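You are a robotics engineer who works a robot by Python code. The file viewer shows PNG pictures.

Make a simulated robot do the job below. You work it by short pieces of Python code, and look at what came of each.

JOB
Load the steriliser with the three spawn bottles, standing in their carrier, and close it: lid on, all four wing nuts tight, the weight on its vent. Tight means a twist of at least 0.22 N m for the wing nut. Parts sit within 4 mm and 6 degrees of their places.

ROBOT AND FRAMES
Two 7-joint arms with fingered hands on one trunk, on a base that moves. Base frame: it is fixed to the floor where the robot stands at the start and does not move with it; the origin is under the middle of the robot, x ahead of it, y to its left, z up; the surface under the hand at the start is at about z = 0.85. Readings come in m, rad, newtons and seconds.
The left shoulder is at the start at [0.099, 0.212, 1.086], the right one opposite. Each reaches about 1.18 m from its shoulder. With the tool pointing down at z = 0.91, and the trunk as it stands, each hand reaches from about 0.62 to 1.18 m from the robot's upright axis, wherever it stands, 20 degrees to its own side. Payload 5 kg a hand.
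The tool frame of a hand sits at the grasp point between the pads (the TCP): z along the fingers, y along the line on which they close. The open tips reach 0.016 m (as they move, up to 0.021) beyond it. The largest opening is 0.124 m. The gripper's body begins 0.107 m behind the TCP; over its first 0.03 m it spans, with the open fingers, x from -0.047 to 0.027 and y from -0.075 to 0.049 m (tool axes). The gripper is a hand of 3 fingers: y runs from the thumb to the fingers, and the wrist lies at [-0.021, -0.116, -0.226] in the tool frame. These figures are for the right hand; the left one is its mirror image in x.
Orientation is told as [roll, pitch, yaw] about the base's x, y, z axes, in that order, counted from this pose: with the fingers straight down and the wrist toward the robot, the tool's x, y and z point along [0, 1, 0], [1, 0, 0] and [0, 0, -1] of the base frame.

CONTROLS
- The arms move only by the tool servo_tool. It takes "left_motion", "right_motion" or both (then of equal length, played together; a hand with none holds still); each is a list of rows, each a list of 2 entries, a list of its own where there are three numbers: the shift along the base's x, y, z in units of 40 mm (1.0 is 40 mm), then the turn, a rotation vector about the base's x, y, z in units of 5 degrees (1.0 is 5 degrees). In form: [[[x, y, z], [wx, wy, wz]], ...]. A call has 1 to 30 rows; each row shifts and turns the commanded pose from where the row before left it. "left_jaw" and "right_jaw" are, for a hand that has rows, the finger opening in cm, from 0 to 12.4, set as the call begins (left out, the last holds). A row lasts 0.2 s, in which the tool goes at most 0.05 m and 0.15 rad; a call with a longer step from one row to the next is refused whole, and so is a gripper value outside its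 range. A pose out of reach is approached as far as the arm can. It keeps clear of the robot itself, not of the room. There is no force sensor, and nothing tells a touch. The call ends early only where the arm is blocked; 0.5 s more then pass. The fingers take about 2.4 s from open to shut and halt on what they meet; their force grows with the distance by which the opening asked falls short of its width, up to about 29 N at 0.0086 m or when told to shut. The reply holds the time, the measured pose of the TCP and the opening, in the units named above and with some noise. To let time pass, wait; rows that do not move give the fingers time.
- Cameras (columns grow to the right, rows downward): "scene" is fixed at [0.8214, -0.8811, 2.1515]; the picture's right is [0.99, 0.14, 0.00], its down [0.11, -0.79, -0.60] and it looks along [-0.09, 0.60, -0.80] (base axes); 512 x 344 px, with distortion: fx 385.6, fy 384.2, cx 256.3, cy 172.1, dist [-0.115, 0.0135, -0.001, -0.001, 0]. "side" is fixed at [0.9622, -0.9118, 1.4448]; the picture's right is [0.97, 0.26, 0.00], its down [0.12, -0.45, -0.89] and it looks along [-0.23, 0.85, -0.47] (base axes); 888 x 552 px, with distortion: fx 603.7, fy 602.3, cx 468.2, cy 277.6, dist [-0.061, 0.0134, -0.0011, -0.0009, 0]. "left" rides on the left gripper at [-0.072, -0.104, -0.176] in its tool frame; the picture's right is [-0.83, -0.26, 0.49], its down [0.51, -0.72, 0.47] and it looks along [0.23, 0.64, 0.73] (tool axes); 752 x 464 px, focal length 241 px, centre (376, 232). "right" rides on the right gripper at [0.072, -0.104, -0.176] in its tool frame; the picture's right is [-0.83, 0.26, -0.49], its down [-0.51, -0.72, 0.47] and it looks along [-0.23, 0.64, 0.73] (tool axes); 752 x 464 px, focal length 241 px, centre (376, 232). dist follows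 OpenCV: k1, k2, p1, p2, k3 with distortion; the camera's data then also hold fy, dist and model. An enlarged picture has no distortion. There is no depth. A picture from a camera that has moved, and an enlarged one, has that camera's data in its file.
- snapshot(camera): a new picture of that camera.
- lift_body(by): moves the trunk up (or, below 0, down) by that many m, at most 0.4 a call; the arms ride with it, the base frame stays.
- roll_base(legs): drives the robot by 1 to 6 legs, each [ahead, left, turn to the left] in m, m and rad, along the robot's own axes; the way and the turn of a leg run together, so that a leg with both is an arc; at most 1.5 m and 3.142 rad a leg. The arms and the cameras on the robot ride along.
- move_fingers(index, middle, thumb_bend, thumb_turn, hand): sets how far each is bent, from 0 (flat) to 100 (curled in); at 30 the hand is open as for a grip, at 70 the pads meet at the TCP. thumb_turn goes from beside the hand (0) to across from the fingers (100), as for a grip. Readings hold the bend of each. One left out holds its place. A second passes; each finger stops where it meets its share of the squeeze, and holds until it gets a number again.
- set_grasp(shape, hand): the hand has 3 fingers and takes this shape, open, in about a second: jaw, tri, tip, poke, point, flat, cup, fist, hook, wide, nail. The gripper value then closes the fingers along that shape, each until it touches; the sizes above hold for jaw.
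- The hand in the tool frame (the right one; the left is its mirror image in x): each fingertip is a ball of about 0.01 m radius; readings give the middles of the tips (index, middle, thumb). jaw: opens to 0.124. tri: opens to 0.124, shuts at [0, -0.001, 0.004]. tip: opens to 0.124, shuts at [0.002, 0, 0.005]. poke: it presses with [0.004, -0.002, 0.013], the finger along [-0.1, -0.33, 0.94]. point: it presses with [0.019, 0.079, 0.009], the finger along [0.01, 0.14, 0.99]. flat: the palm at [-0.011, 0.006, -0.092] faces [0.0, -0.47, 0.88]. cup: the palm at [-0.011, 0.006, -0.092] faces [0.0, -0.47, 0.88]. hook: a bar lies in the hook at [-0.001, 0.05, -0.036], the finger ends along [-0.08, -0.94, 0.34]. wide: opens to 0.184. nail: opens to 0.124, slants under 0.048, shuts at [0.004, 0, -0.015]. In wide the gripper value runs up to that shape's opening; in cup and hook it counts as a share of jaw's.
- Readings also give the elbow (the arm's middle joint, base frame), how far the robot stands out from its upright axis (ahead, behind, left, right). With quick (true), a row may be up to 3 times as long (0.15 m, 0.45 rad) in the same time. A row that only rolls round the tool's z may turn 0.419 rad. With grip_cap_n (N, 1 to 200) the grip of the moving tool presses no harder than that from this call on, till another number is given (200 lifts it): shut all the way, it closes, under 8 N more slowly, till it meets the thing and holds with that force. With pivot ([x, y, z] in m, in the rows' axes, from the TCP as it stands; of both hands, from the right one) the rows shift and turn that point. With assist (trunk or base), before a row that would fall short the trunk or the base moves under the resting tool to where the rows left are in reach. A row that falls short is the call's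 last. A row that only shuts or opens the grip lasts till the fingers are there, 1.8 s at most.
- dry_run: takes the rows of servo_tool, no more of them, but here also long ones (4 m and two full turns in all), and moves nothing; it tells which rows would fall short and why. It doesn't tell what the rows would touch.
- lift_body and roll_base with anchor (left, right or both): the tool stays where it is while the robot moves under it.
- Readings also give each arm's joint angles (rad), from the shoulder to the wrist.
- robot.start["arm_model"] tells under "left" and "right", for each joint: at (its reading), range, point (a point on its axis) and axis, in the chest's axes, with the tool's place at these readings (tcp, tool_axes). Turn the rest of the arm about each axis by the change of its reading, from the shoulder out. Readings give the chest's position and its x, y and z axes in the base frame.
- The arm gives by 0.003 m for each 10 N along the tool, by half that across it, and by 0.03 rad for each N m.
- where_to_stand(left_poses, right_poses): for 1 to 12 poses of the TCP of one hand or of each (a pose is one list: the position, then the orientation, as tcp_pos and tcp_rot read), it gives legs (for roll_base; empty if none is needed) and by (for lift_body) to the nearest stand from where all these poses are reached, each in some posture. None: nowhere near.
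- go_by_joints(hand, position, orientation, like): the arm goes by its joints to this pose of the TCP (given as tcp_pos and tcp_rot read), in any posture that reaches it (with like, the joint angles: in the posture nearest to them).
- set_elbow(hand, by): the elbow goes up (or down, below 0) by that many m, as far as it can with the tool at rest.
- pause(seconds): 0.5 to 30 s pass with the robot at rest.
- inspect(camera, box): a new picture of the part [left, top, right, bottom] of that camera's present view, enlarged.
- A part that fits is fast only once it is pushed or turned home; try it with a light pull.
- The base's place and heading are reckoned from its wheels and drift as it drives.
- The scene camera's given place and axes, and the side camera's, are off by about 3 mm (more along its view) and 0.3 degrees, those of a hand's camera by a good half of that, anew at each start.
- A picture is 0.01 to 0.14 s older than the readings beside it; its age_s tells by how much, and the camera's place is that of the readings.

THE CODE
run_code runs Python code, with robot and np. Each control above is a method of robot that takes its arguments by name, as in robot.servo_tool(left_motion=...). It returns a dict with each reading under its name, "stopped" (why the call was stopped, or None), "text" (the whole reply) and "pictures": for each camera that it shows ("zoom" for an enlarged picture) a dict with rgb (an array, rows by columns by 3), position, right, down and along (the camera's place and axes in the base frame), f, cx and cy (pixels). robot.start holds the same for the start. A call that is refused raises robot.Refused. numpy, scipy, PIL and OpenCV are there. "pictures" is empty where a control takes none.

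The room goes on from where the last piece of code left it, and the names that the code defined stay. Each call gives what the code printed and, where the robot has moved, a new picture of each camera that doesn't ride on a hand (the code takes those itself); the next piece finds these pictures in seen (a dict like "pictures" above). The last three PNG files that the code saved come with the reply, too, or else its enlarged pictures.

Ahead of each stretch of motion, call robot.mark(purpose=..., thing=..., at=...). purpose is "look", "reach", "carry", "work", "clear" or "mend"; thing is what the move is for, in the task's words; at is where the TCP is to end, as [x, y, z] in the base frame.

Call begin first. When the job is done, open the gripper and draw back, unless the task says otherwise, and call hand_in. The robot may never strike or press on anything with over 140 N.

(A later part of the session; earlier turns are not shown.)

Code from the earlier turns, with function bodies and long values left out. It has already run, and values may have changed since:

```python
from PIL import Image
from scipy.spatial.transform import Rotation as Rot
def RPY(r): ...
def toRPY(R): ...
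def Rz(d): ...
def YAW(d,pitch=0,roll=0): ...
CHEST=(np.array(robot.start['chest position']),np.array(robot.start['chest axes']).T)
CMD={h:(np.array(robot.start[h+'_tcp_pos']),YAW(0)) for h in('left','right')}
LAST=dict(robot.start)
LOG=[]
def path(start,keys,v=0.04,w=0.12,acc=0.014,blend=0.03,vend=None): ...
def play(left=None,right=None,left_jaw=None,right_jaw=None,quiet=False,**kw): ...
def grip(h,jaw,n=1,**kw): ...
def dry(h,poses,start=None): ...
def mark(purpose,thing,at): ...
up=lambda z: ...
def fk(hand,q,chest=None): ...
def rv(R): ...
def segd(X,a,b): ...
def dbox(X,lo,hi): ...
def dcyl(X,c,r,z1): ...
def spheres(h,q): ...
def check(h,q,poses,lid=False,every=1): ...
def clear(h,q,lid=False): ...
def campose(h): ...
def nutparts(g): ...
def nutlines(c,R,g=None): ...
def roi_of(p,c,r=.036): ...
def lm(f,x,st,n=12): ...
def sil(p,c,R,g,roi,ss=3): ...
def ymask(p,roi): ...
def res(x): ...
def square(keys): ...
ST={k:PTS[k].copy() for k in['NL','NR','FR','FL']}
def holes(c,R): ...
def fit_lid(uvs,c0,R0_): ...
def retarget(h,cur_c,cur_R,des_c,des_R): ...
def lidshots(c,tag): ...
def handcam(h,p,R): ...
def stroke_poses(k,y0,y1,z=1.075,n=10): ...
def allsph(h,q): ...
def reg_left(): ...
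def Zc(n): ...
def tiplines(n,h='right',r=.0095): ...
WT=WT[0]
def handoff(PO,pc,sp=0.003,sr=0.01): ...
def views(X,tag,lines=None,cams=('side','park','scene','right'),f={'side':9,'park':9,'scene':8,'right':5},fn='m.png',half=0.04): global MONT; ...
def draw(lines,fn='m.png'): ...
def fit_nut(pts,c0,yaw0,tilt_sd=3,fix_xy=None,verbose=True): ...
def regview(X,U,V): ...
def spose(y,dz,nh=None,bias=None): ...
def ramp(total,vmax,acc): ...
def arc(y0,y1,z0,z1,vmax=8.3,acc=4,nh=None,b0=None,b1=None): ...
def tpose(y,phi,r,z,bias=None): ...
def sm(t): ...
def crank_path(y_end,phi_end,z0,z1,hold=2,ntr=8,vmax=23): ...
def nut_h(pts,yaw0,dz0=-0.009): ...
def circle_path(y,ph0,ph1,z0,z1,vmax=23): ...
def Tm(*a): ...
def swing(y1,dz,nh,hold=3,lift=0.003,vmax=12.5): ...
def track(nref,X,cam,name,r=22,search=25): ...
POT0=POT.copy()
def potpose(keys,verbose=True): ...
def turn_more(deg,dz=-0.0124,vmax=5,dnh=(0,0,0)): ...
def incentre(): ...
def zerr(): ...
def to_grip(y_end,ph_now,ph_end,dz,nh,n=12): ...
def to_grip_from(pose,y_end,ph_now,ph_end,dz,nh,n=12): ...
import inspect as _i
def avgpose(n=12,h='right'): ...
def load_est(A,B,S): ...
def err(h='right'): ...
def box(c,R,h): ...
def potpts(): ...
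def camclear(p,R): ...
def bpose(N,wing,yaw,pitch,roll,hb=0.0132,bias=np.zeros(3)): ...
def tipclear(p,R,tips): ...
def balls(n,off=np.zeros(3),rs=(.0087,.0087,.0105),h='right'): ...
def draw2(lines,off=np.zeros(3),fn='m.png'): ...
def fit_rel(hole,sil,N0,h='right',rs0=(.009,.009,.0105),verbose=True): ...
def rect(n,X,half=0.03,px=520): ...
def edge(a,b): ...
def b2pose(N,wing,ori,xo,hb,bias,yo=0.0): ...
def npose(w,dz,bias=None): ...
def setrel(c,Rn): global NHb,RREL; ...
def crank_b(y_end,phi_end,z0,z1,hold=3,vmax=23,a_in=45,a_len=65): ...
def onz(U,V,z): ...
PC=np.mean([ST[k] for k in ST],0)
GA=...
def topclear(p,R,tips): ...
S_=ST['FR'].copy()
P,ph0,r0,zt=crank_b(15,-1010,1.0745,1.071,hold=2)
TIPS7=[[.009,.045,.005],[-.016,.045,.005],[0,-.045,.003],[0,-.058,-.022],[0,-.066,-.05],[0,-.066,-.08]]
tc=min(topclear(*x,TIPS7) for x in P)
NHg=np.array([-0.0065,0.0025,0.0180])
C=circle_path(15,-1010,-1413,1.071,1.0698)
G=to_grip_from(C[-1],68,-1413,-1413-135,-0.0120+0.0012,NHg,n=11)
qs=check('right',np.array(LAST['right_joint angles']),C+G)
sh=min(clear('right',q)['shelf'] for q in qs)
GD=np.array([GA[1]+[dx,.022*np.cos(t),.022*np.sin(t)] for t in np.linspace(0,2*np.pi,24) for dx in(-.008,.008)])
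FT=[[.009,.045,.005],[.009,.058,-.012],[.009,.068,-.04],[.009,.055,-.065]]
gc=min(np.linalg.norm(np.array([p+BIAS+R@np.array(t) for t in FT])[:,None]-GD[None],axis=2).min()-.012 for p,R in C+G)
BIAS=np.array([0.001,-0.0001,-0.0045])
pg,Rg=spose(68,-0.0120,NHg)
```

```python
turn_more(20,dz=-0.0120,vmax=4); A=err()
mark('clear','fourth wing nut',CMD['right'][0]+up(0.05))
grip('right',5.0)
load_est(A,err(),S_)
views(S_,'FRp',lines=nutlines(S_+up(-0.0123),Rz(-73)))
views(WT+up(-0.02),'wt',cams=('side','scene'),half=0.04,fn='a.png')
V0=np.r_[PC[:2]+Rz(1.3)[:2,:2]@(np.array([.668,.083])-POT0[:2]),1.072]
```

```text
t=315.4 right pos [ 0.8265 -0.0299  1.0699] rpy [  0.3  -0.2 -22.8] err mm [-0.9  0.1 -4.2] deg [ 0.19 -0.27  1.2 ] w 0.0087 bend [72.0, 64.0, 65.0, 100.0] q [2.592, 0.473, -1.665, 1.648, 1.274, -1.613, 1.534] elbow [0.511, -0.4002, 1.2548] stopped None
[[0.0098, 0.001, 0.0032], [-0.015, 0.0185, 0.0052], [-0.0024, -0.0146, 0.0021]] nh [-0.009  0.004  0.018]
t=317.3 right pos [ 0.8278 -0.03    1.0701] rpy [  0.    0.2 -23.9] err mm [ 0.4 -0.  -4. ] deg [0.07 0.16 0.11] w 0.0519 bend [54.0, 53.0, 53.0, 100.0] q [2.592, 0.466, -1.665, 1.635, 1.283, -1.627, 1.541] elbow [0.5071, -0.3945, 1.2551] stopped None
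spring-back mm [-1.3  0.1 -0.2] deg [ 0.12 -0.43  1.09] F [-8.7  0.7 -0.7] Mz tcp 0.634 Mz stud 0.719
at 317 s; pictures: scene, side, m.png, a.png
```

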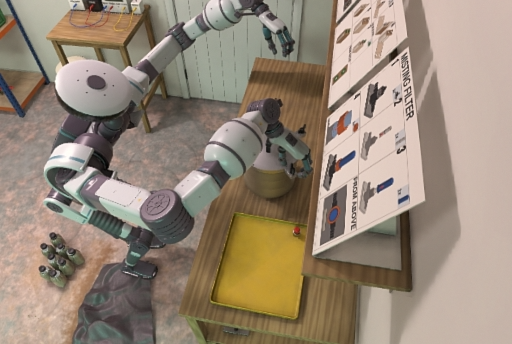

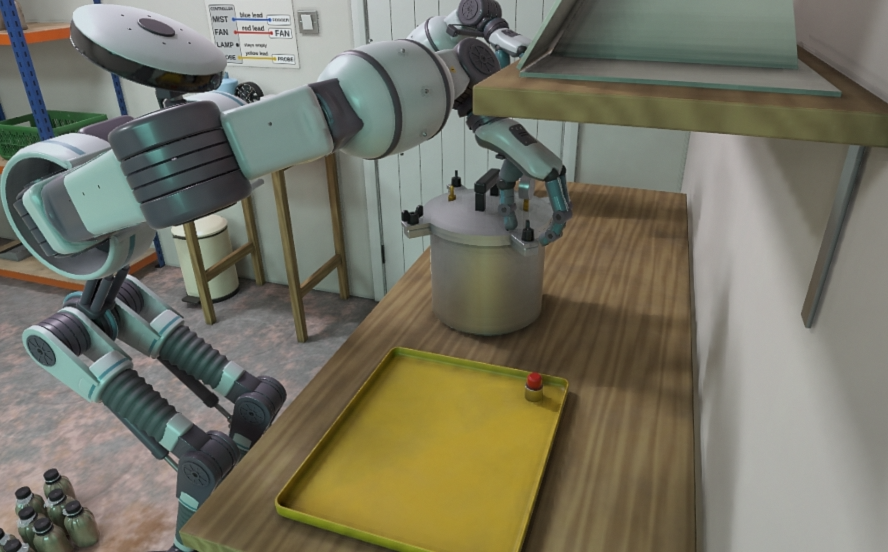

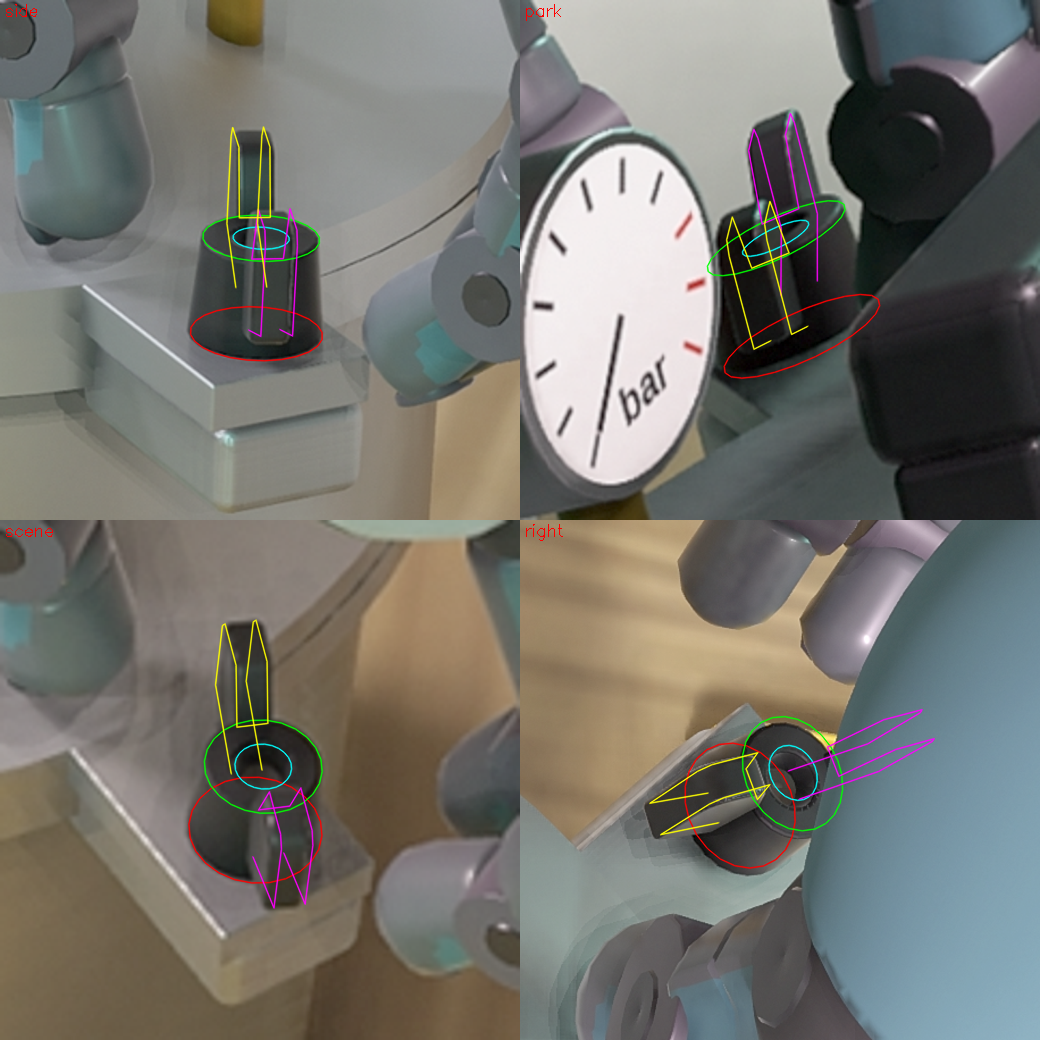

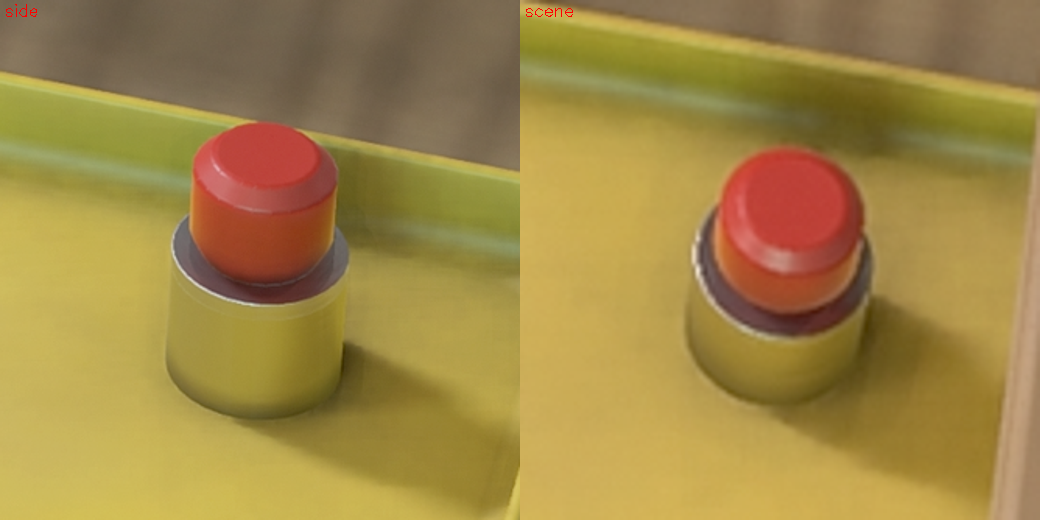

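```python
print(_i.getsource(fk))
last=None; ch=CHEST
for c,r in LOG:
    if 'right_tcp_pos' not in r or r['clock']<93: continue
    if last==r['clock']: continue
    last=r['clock']
    if 'chest position' in r: CHEST=(np.array(r['chest position']),np.array(r['chest axes']).T)
    p=np.array(r['right_tcp_pos']);R=RPY(r['right_tcp_rot']); cp,cR=c['right']; f=fk('right',np.array(r['right_joint angles']))
    print(r['clock'],'yaw',int(np.degrees(toRPY(cR)[2]).round(0)),'err',((p-cp)*1000).round(1),np.degrees(Rot.from_matrix(R@cR.T).as_rotvec()).round(2),'fk',((f[0]-cp)*1000).round(1),np.degrees(Rot.from_matrix(f[1]@cR.T).as_rotvec()).round(2),'w',r['right_gripper_width'],[int(round(t[1]*1000)) for t in r['right_fingertips']],int(round(r['right_fingertips'][2][0]*1000)))
CHEST=ch
```

```text
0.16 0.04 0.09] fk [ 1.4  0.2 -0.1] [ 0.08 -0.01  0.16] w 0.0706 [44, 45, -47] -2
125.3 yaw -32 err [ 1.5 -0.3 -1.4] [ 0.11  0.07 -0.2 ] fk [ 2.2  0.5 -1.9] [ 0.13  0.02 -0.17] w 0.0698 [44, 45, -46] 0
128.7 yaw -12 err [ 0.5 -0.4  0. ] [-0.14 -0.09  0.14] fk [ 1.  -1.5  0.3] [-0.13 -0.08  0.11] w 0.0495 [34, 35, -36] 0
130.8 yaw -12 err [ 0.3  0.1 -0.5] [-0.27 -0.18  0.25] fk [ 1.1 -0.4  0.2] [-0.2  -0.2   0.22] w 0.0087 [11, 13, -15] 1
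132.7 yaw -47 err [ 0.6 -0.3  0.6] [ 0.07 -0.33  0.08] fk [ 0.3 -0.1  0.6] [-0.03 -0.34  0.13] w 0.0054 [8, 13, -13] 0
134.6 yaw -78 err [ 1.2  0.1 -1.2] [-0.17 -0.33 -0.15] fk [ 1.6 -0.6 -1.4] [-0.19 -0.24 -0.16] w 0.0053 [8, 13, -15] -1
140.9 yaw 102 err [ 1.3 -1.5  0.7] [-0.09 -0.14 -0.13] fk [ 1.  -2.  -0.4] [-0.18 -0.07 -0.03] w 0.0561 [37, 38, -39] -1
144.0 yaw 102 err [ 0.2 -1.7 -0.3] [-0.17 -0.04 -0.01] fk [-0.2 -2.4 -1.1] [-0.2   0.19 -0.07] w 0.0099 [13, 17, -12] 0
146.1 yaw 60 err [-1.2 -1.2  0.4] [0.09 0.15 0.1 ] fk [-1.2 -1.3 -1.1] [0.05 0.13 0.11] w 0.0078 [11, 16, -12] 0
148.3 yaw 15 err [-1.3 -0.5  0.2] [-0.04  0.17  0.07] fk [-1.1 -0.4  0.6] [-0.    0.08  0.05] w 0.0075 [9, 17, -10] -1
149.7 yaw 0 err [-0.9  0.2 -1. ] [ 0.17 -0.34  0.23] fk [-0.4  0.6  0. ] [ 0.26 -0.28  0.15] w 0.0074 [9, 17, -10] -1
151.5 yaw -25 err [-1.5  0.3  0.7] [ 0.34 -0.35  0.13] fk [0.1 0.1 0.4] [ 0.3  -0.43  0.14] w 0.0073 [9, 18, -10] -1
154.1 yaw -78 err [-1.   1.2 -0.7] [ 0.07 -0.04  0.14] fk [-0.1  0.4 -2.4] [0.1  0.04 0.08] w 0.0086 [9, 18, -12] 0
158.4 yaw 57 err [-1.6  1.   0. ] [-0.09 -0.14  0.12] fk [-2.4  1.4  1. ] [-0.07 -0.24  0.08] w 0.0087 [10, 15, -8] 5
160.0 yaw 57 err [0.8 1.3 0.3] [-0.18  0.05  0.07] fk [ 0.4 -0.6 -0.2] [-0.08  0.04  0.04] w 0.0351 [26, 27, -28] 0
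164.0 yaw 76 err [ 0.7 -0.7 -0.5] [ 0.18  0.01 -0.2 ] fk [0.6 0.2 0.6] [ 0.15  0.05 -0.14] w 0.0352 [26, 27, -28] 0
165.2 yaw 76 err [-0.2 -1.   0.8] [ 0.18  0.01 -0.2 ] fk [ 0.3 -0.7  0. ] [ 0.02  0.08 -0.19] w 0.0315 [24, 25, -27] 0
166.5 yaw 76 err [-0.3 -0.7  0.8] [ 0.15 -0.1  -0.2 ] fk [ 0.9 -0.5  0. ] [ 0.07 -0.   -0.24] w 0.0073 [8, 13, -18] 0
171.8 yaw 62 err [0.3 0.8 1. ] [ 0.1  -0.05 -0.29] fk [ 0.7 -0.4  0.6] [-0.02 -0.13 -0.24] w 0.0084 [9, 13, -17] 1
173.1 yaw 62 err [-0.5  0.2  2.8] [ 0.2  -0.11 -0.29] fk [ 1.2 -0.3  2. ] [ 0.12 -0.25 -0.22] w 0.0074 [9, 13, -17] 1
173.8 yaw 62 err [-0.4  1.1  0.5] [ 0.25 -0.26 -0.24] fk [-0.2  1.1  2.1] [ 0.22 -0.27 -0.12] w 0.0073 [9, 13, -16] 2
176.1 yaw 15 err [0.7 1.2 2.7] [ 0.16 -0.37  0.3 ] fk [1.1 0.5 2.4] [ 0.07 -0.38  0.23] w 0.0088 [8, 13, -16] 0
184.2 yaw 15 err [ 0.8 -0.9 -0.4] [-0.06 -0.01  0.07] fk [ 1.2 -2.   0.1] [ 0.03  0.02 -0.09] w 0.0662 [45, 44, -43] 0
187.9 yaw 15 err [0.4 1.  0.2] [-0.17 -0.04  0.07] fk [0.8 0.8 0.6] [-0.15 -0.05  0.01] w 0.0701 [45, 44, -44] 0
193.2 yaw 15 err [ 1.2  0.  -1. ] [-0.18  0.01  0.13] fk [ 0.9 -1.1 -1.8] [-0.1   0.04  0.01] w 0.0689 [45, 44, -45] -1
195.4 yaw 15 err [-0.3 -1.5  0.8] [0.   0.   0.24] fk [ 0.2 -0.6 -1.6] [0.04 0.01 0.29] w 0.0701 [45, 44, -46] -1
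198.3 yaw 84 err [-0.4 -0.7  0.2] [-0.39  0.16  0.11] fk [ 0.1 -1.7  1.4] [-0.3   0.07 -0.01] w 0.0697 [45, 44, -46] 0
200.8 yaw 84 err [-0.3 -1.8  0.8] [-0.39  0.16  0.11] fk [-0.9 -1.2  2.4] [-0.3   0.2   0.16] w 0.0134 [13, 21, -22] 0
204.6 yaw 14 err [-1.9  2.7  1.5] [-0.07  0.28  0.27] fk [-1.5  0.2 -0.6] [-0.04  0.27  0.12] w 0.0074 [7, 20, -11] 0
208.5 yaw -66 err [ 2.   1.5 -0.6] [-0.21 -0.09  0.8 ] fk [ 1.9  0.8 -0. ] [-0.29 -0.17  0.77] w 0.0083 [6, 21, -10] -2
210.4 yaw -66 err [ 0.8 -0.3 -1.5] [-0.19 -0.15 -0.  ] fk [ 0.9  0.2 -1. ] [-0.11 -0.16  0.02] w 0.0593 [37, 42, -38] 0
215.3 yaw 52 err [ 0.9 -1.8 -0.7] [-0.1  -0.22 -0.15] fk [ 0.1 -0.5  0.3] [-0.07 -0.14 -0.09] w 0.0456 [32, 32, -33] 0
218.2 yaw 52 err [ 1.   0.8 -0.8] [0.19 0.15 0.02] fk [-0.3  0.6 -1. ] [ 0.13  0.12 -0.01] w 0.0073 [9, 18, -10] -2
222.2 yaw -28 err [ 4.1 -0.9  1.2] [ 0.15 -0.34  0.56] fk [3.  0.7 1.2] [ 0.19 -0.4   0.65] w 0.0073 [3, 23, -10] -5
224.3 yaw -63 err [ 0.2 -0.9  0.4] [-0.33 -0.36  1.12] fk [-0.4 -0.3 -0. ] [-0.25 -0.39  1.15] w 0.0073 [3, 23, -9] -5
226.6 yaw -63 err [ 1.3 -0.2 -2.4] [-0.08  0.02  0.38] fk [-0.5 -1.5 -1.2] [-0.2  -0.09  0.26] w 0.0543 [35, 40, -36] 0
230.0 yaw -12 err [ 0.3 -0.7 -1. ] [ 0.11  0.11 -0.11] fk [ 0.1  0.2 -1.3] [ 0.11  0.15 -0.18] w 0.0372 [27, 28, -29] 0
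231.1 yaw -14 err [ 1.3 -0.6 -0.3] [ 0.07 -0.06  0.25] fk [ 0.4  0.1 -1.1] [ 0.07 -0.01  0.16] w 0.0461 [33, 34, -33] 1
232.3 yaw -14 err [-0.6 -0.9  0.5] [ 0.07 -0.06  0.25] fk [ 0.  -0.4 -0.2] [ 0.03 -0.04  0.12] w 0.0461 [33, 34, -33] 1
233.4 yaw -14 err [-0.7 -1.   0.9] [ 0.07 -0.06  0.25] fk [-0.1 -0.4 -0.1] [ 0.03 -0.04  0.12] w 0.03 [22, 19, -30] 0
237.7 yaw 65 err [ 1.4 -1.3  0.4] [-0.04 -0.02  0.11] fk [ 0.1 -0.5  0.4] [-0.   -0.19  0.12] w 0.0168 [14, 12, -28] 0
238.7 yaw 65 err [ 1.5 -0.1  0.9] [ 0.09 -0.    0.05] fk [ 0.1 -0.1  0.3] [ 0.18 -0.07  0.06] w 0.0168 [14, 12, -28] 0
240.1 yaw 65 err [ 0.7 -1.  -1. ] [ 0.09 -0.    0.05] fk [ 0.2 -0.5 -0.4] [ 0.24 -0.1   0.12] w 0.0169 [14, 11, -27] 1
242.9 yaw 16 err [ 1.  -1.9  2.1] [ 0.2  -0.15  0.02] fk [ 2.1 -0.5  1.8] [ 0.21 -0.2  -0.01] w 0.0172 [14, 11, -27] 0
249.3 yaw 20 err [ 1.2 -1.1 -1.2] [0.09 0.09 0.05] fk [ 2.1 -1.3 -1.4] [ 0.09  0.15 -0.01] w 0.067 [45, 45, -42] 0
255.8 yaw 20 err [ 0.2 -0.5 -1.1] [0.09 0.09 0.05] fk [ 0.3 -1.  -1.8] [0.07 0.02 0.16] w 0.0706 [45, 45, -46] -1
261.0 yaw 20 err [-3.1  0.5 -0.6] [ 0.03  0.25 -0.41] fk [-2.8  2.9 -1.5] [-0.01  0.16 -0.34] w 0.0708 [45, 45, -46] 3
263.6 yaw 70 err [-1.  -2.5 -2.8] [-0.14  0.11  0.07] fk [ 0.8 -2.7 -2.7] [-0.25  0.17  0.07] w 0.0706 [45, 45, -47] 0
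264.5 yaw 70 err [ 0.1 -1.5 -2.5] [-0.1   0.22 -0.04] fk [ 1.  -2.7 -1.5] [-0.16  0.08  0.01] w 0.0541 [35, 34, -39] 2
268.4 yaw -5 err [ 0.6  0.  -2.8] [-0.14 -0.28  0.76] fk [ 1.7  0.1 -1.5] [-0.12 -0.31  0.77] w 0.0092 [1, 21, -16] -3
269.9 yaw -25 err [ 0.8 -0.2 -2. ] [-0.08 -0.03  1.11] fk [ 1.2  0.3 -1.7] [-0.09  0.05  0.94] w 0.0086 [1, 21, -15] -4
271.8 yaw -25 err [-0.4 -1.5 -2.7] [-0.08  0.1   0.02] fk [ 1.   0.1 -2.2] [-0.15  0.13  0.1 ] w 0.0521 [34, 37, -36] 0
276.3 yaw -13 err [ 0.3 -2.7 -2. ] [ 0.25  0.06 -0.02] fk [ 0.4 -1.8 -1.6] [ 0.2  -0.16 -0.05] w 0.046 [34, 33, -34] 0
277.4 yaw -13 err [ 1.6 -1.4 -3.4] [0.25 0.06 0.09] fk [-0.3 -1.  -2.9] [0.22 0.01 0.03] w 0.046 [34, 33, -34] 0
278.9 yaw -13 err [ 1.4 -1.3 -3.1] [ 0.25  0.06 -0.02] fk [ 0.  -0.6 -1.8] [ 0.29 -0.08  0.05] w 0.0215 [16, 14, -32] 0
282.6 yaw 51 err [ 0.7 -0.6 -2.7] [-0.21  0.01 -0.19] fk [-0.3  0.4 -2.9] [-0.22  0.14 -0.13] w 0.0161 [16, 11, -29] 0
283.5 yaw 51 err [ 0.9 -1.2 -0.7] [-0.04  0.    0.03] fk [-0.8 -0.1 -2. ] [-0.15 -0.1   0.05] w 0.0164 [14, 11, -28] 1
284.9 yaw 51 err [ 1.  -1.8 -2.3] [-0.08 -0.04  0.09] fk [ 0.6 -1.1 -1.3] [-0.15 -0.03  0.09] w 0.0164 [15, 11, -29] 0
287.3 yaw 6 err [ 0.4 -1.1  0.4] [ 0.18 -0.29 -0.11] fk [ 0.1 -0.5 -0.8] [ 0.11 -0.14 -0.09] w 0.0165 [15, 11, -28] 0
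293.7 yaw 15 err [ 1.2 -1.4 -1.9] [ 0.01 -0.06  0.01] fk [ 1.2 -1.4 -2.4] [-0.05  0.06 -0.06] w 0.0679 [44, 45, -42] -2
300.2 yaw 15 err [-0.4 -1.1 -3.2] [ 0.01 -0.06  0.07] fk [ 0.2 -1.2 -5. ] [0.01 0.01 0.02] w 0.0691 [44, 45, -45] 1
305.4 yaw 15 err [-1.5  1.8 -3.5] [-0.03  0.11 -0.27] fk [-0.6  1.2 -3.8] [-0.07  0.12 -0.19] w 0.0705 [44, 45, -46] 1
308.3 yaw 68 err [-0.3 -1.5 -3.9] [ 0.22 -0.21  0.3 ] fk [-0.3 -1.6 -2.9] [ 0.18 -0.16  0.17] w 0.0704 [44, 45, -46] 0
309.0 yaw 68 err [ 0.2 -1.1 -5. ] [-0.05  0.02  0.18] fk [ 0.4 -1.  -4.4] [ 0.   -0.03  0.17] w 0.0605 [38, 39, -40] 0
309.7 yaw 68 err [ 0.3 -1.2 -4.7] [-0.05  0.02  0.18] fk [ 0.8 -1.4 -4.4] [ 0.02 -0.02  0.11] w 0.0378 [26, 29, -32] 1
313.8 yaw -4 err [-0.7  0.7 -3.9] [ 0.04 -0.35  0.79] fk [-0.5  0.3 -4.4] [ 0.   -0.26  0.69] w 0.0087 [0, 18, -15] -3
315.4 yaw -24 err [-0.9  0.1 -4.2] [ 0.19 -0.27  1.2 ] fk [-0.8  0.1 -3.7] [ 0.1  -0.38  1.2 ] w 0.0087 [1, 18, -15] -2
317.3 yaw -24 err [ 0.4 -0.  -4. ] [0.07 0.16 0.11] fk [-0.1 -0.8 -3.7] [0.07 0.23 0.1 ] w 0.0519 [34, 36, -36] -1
at 317 s; pictures: none, as the robot has not moved
```

```python
views(ST['FL'],'FLf',cams=('side','park'),lines=nutlines(ST['FL']+up(-0.0124),Rz(-121)),fn='a.png')
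views(ST['NR'],'NRg',cams=('side','scene'),lines=nutlines(ST['NR']+up(-0.0124),Rz(-122)),fn='b.png')
q0=np.array(LAST['right_joint angles'])
S_=ST['FL'].copy(); BIAS=np.array([0.0022,0.0005,-0.002]); NHg=np.array([-0.0075,0.003,0.018])
p0,R0=CMD['right']; pg,Rg=spose(-50,-0.0122,NHg)
keys=[(p0+up(0.04),R0,0.028,0.02),(np.array([0.852,0.01,1.148]),YAW(-30),0.04,0.03),(np.array([0.852,0.13,1.148]),YAW(-48),0.04,0.03),(pg+up(0.035),Rg,0.03,0.02),(pg,Rg,0.016)]
P=path(CMD['right'],keys,acc=0.012); print(len(P))
qs=check('right',q0,P,lid=True)
for ye in(-80,-90,-96): qs2=check('right',qs[-1],arc(-50,ye,-0.0122,-0.0122,nh=NHg))
TIPS5=[[.009,.036,.005],[-.016,.036,.005],[0,-.036,.003],[.009,.05,-.01],[-.016,.05,-.01],[0,-.05,-.022]]
print([float(round(min(np.linalg.norm(np.array([p+BIAS+R@np.array(t) for t in TIPS5])[:,None]-GD[None],axis=2).min()-.011,1),3)) for p,R in P])
dry('right',P+arc(-50,-92,-0.0122,-0.0122,nh=NHg))
```

```text
12
right ik err 0.0002 margin 0.116 {'shelf': 0.05, 'table': 0.309, 'pot': 0.116, 'lid': 0.09} qend [ 2.5757 -0.0698 -1.6946  1.0746  1.3633 -1.8684  1.8941] elbow [ 0.5406 -0.1424  1.2603]
right ik err 0.0001 margin 0.02 {'shelf': 0.054, 'table': 0.304, 'pot': 0.141} qend [ 2.6412 -0.2694 -1.9784  0.7125  1.7219 -1.9871  2.1768] elbow [ 0.5125 -0.0522  1.2705]
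right ik err 0.0009 margin 0.02 {'shelf': 0.039, 'table': 0.306, 'pot': 0.141} qend [ 2.6797 -0.3814 -2.2926  0.5478  2.0538 -1.9871  2.2124] elbow [ 0.4933 -0.0082  1.2694]
right ik err 0.0149 margin 0.02 {'shelf': 0.039, 'table': 0.305, 'pot': 0.139} qend [ 2.7092 -0.3814 -2.3914  0.5827  2.1969 -1.9871  2.3043] elbow [ 0.4899 -0.0105  1.2793]
[0.042, 0.043, 0.033, 0.014, 0.008, 0.032, 0.044, 0.045, 0.051, 0.054, 0.055, 0.057]
every row is in reach
right fingertips at the last pose, as now bent (base frame): [[0.861, 0.128, 1.062], [0.837, 0.127, 1.062], [0.854, 0.198, 1.064]]
at 317 s; pictures: scene, side, a.png, b.png
```

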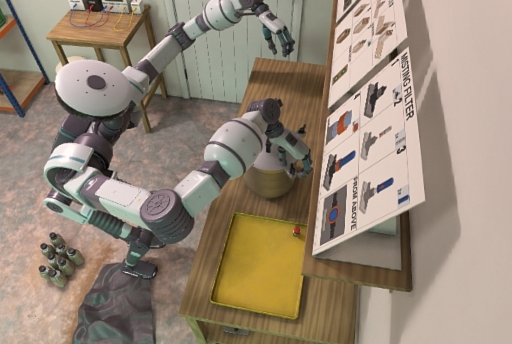

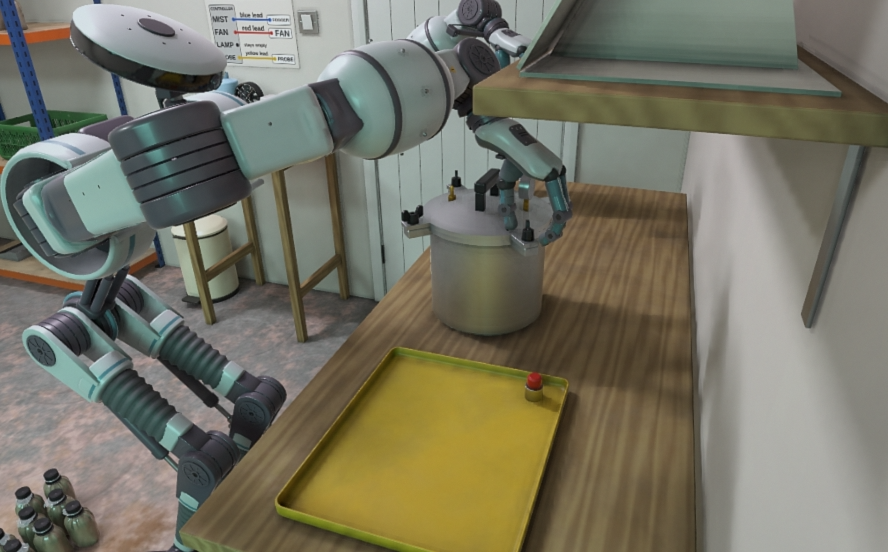

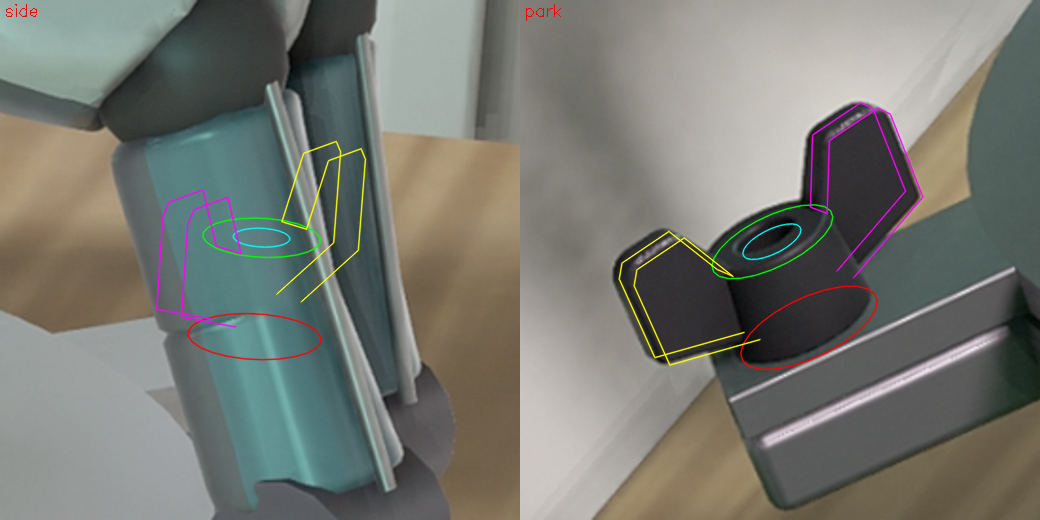

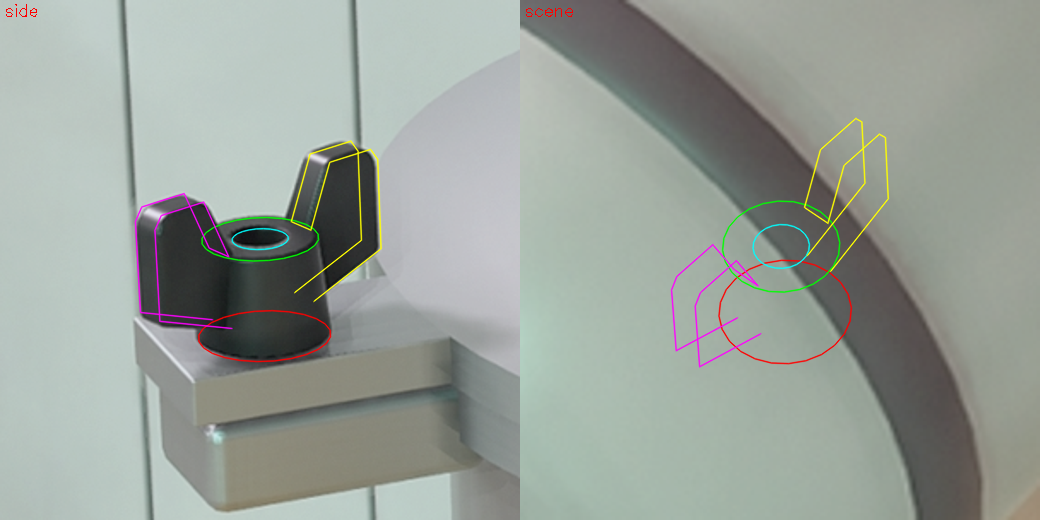

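```python
keys=[(p0+up(0.045),R0,0.028,0.02),(np.array([0.858,0.005,1.157]),YAW(-28),0.04,0.03),(np.array([0.856,0.13,1.157]),YAW(-48),0.04,0.03),(pg+up(0.035),Rg,0.03,0.02),(pg,Rg,0.016)]
P=path(CMD['right'],keys,acc=0.012)
qs=check('right',q0,P,lid=True)
gc=min(np.linalg.norm(np.array([p+BIAS+R@np.array(t) for t in TIPS5])[:,None]-GD[None],axis=2).min()-.011 for p,R in P); print(gc)
if gc>0.015:
    mark('reach','far-left wing nut',pg)
    play(right=P,right_jaw=5.0); E0=err()
    views(S_,'FLg',half=0.05)
    Image.fromarray(MONT).save('a.png'); draw2(nutlines(S_+up(-0.0124),Rz(-121)),np.array([.0012,.001,-.0015]))
```

```text
right ik err 0.0002 margin 0.116 {'shelf': 0.044, 'table': 0.309, 'pot': 0.116, 'lid': 0.09} qend [ 2.5758 -0.0698 -1.6947  1.0746  1.3634 -1.8683  1.8941] elbow [ 0.5406 -0.1424  1.2603]
0.019282137839132865
t=320.3 right pos [0.8498 0.1667 1.0669] rpy [  0.3  -0.1 -49.7] err mm [ 1.  -0.3 -4.5] deg [ 0.1  -0.29  0.32] w 0.0511 bend [54.0, 54.0, 53.0, 100.0] q [2.56, -0.063, -1.688, 1.091, 1.346, -1.866, 1.901] elbow [0.5443, -0.1472, 1.2565] stopped None
at 320 s; pictures: scene, side, a.png, m.png
```

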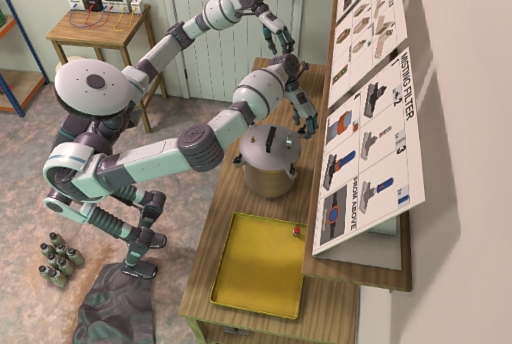

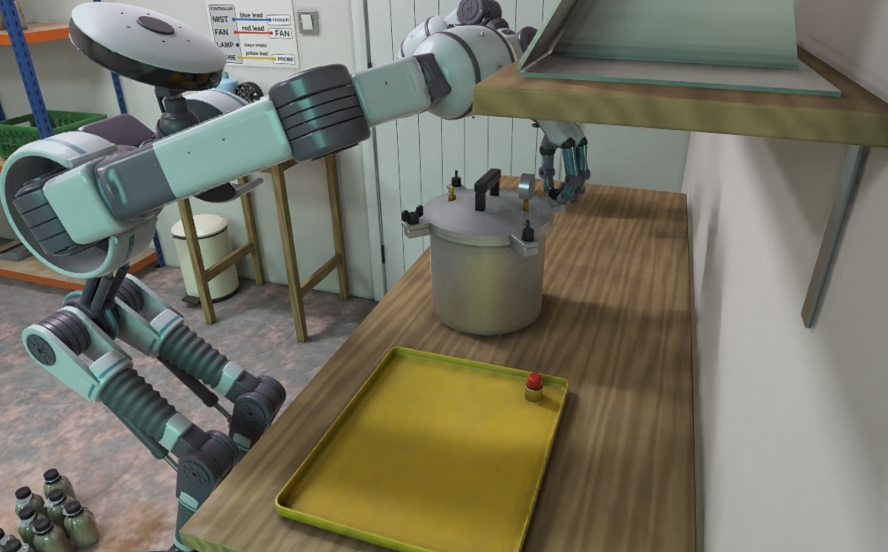

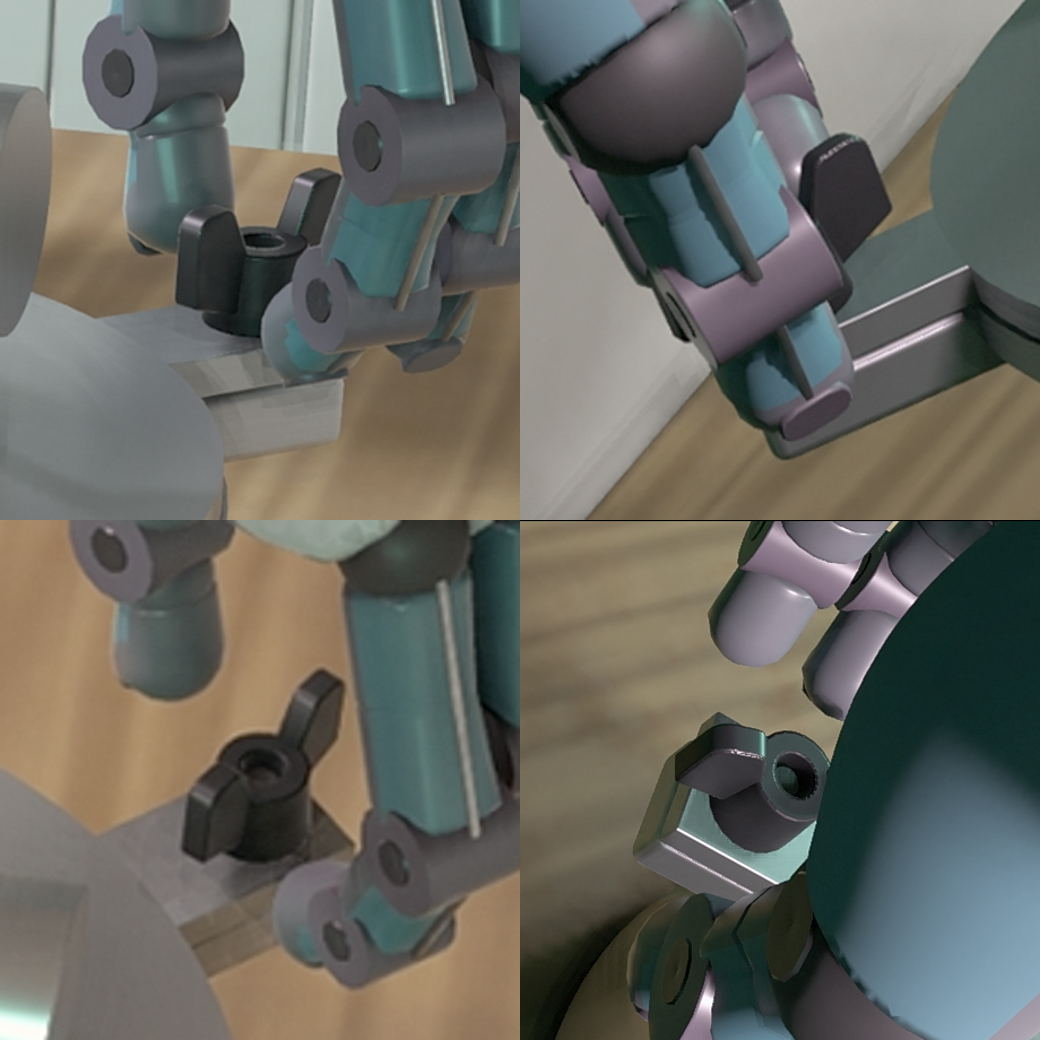

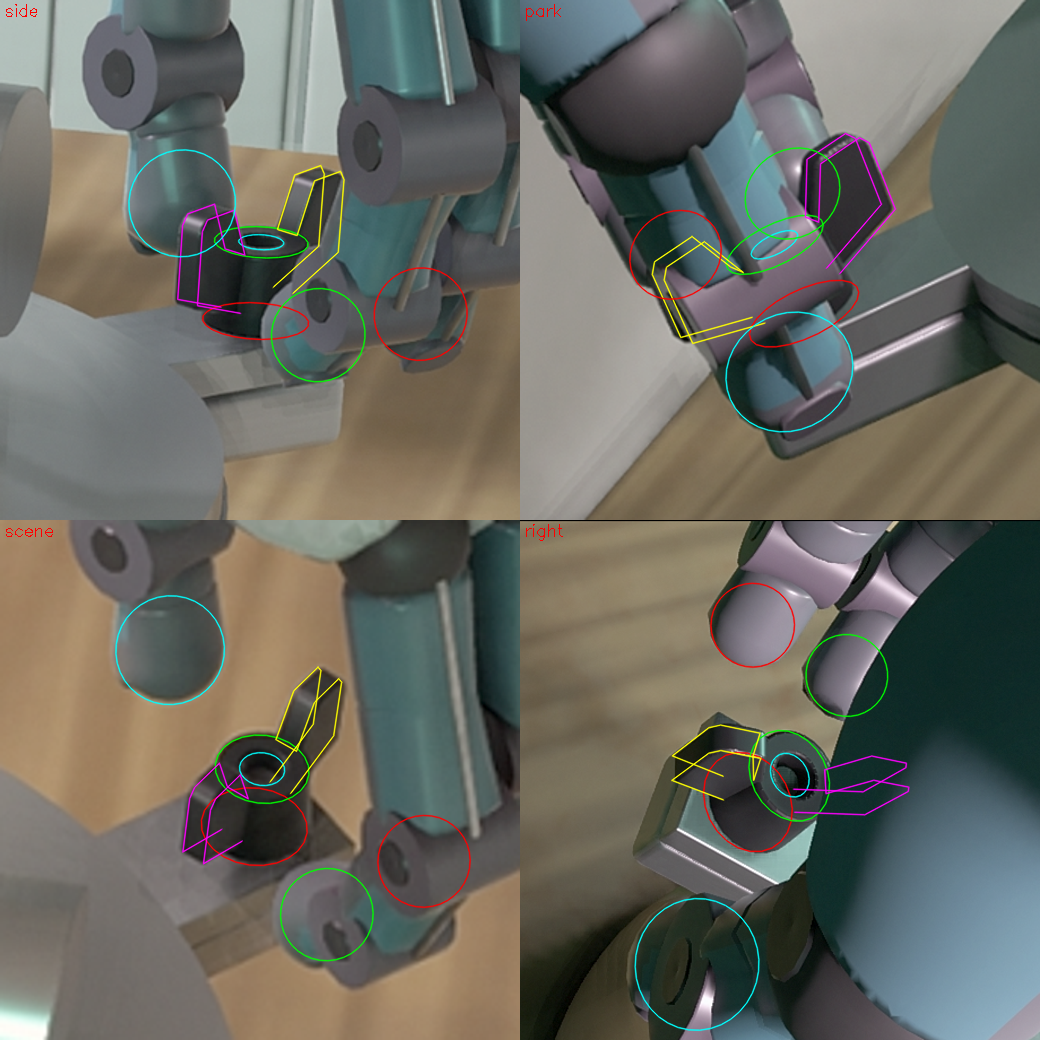

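```python
BIAS=np.array([0.002,0.0006,-0.0055]); pg,Rg=spose(-50,-0.0122,NHg)
mark('work','far-left wing nut',pg)
play(right=[(pg,Rg)]*6,right_jaw=0,grip_cap_n=200); print(LAST['right_fingertips'])
turn_more(36,dz=-0.0122,vmax=4,dnh=(-0.0015,0.001,0)); A=err()
views(S_,'FLh',lines=nutlines(S_+up(-0.0124),Rz(-136)))
```

```text
t=322.1 right pos [0.8497 0.1662 1.0705] rpy [  0.3  -0.1 -49.7] err mm [ 0.7 -0.7 -4.4] deg [ 0.1  -0.29  0.32] w 0.0166 bend [66.0, 64.0, 64.0, 100.0] q [2.592, -0.066, -1.709, 1.084, 1.379, -1.857, 1.895] elbow [0.5391, -0.1448, 1.2631] stopped None
[[0.0085, 0.0153, 0.0054], [-0.0146, 0.0186, 0.0054], [-0.0005, -0.0196, 0.0044]]
t=324.8 right pos [0.8538 0.1654 1.0706] rpy [  0.1   0.2 -85.3] err mm [-0.1  1.  -4.3] deg [ 0.18 -0.04  0.74] w 0.0078 bend [72.0, 63.0, 67.0, 100.0] q [2.653, -0.326, -2.089, 0.609, 1.84, -2.002, 2.196] elbow [0.507, -0.0265, 1.265] stopped None
[[0.0073, 0.0011, 0.0031], [-0.0157, 0.0203, 0.0048], [-0.0046, -0.0119, 0.0025]] nh [-0.0075  0.003   0.018 ]
at 325 s; pictures: scene, side, m.png
```

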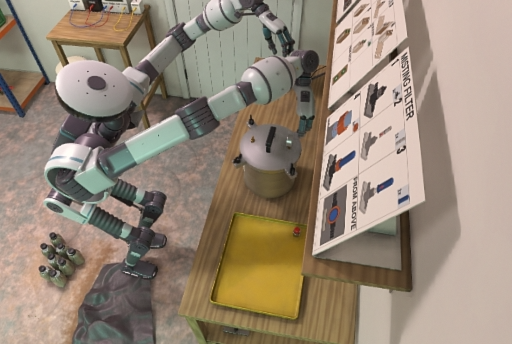

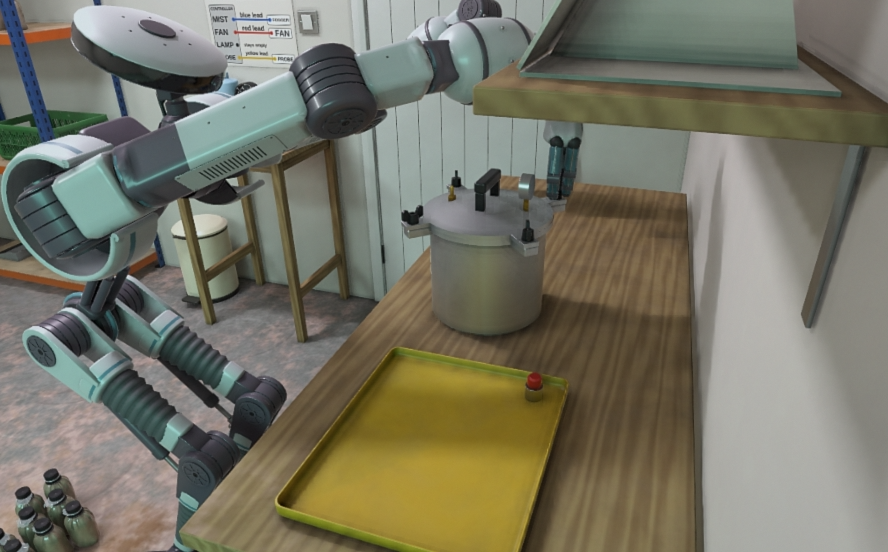

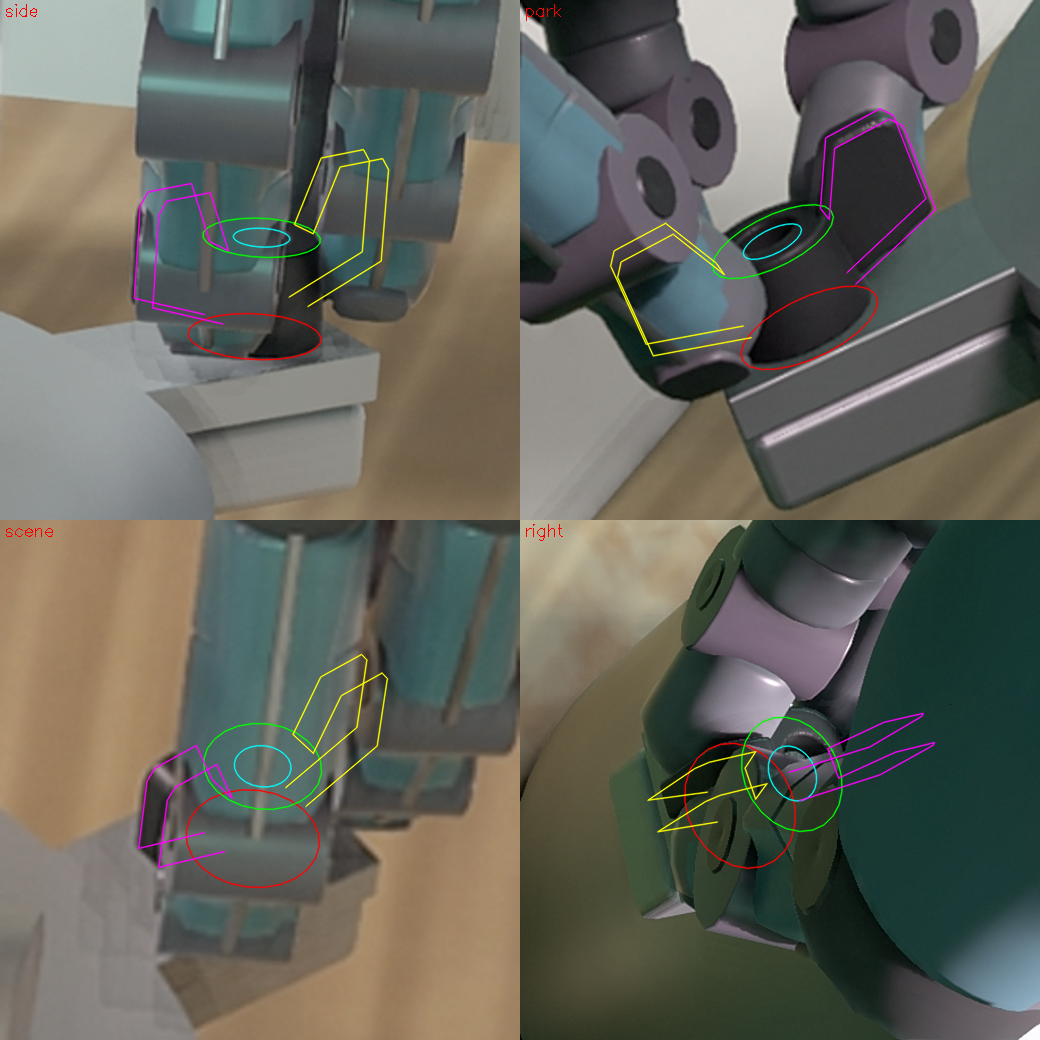

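```python
f=fk('right',np.array(LAST['right_joint angles'])); print(np.degrees(Rot.from_matrix(f[1]@CMD['right'][1].T).as_rotvec()))
p,R=CMD['right']; y0=np.degrees(toRPY(R)[2]); nh=R.T@(S_+up(-0.0122)-BIAS-p)
for d in(6,10,14,18):
    a=[spose(y0-d*f,-0.0122,nh) for f in ramp(d,3,3)]
    print(d); dry('right',a); check('right',np.array(LAST['right_joint angles']),a)
print([j['range'] for j in robot.start['arm_model']['right']['joints']] if 'joints' in robot.start['arm_model']['right'] else robot.start['arm_model']['right'].keys())
```

```text
[0.074  0.0124 0.6322]
6
every row is in reach
right fingertips at the last pose, as now bent (base frame): [[0.863, 0.161, 1.068], [0.839, 0.142, 1.066], [0.851, 0.175, 1.069]]
right ik err 0.0084 margin 0.02 {'shelf': 0.037, 'table': 0.325, 'pot': 0.144} qend [ 2.7048 -0.3814 -2.338   0.5641  2.1195 -1.9871  2.2397] elbow [ 0.4917 -0.0096  1.2742]
10
every row is in reach
right fingertips at the last pose, as now bent (base frame): [[0.863, 0.159, 1.068], [0.838, 0.143, 1.066], [0.852, 0.175, 1.069]]
right ik err 0.0177 margin 0.02 {'shelf': 0.037, 'table': 0.325, 'pot': 0.141} qend [ 2.7237 -0.3814 -2.4008  0.5875  2.2113 -1.9871  2.3004] elbow [ 0.4894 -0.0111  1.2806]
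14
every row is in reach
right fingertips at the last pose, as now bent (base frame): [[0.863, 0.158, 1.068], [0.837, 0.144, 1.066], [0.853, 0.174, 1.069]]
right ik err 0.0268 margin 0.02 {'shelf': 0.037, 'table': 0.325, 'pot': 0.138} qend [ 2.7405 -0.3814 -2.4562  0.6102  2.296  -1.9871  2.3604] elbow [ 0.4873 -0.0125  1.2863]
18
right hand would fall short: row 4 (row 4: joint 2, 6 at its end (1 is at the shoulder); short by 0.002 m and 0.052 rad; no clear posture reaches the last pose from here; it does with the base 0.1 m ahead and 0.0 to the left; it does with the tool turned by [0.506, -0.122, 0.0] rad about the base axes; with assist the robot looks for a place from which the rows are in reach)
right fingertips at the last pose, as now bent (base frame): [[0.863, 0.157, 1.068], [0.836, 0.144, 1.066], [0.855, 0.173, 1.069]]
right ik err 0.0357 margin 0.02 {'shelf': 0.037, 'table': 0.325, 'pot': 0.135} qend [ 2.7553 -0.3814 -2.5052  0.632   2.3747 -1.9871  2.4199] elbow [ 0.4853 -0.0138  1.2914]
dict_keys(['at', 'range', 'point', 'axis', 'slides', 'tcp', 'tool_axes'])
at 325 s; pictures: scene, side
```

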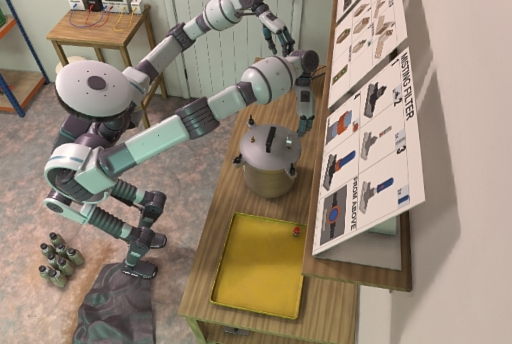

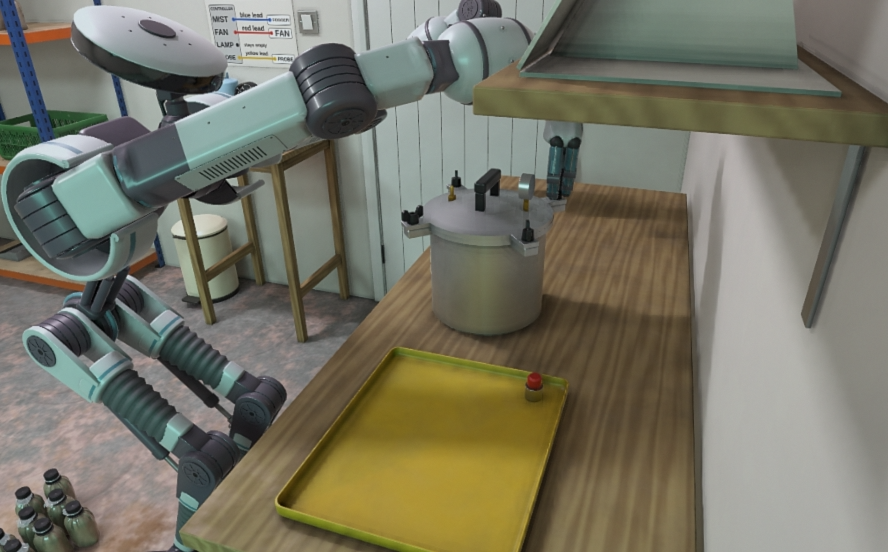

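```python
q0=np.array(LAST['right_joint angles'])
def leanturn(d,tx,ty,vmax=3.5):
    p,R=CMD['right']; piv=S_+up(0.002)-BIAS; out=[]
    for f in ramp(d,vmax,3):
        D=Rot.from_rotvec(np.radians([tx*f,ty*f,0])).as_matrix()@Rz(-d*f); out.append((piv+D@(p-piv),D@R))
    return out
for d in(12,16):
    for tx,ty in((4,0),(6,0),(6,-2),(8,-2)):
        print(d,tx,ty,end=' '); check('right',q0,leanturn(d,tx,ty))
```

```text
12 4 0 right ik err 0.009 margin 0.02 {'shelf': 0.023, 'table': 0.325, 'pot': 0.148} qend [ 2.7076 -0.3814 -2.4028  0.5312  2.2617 -1.9871  2.3111] elbow [ 0.4925 -0.0111  1.2742]
12 6 0 right ik err 0.0027 margin 0.02 {'shelf': 0.016, 'table': 0.325, 'pot': 0.148} qend [ 2.6945 -0.3814 -2.3879  0.4967  2.2633 -1.9871  2.3009] elbow [ 0.4947 -0.0108  1.2693]
12 6 -2 right ik err 0.0002 margin 0.02 {'shelf': 0.02, 'table': 0.325, 'pot': 0.148} qend [ 2.684  -0.3426 -2.2378  0.5453  2.117  -1.9871  2.3666] elbow [ 0.5003 -0.0244  1.2715]
12 8 -2 right ik err 0.0 margin 0.02 {'shelf': 0.018, 'table': 0.324, 'pot': 0.148} qend [ 2.6722 -0.3017 -2.1342  0.5833  2.0489 -1.9854  2.4024] elbow [ 0.507  -0.0405  1.2725]
16 4 0 right ik err 0.0177 margin 0.02 {'shelf': 0.023, 'table': 0.325, 'pot': 0.146} qend [ 2.7251 -0.3814 -2.4647  0.5551  2.3536 -1.9871  2.37  ] elbow [ 0.4905 -0.0127  1.2802]
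16 6 0 right ik err 0.0113 margin 0.02 {'shelf': 0.016, 'table': 0.325, 'pot': 0.148} qend [ 2.7129 -0.3814 -2.456   0.5214  2.3617 -1.9871  2.3594] elbow [ 0.4926 -0.0125  1.2755]
16 6 -2 right ik err 0.0031 margin 0.02 {'shelf': 0.016, 'table': 0.325, 'pot': 0.148} qend [ 2.6999 -0.3814 -2.4019  0.5031  2.2936 -1.9871  2.3808] elbow [ 0.494  -0.0111  1.2712]
16 8 -2 right ik err 0.0001 margin 0.02 {'shelf': 0.011, 'table': 0.325, 'pot': 0.148} qend [ 2.6876 -0.3549 -2.3132  0.5088  2.2338 -1.9871  2.4002] elbow [ 0.499  -0.0206  1.2704]
at 325 s; pictures: none, as the robot has not moved
```

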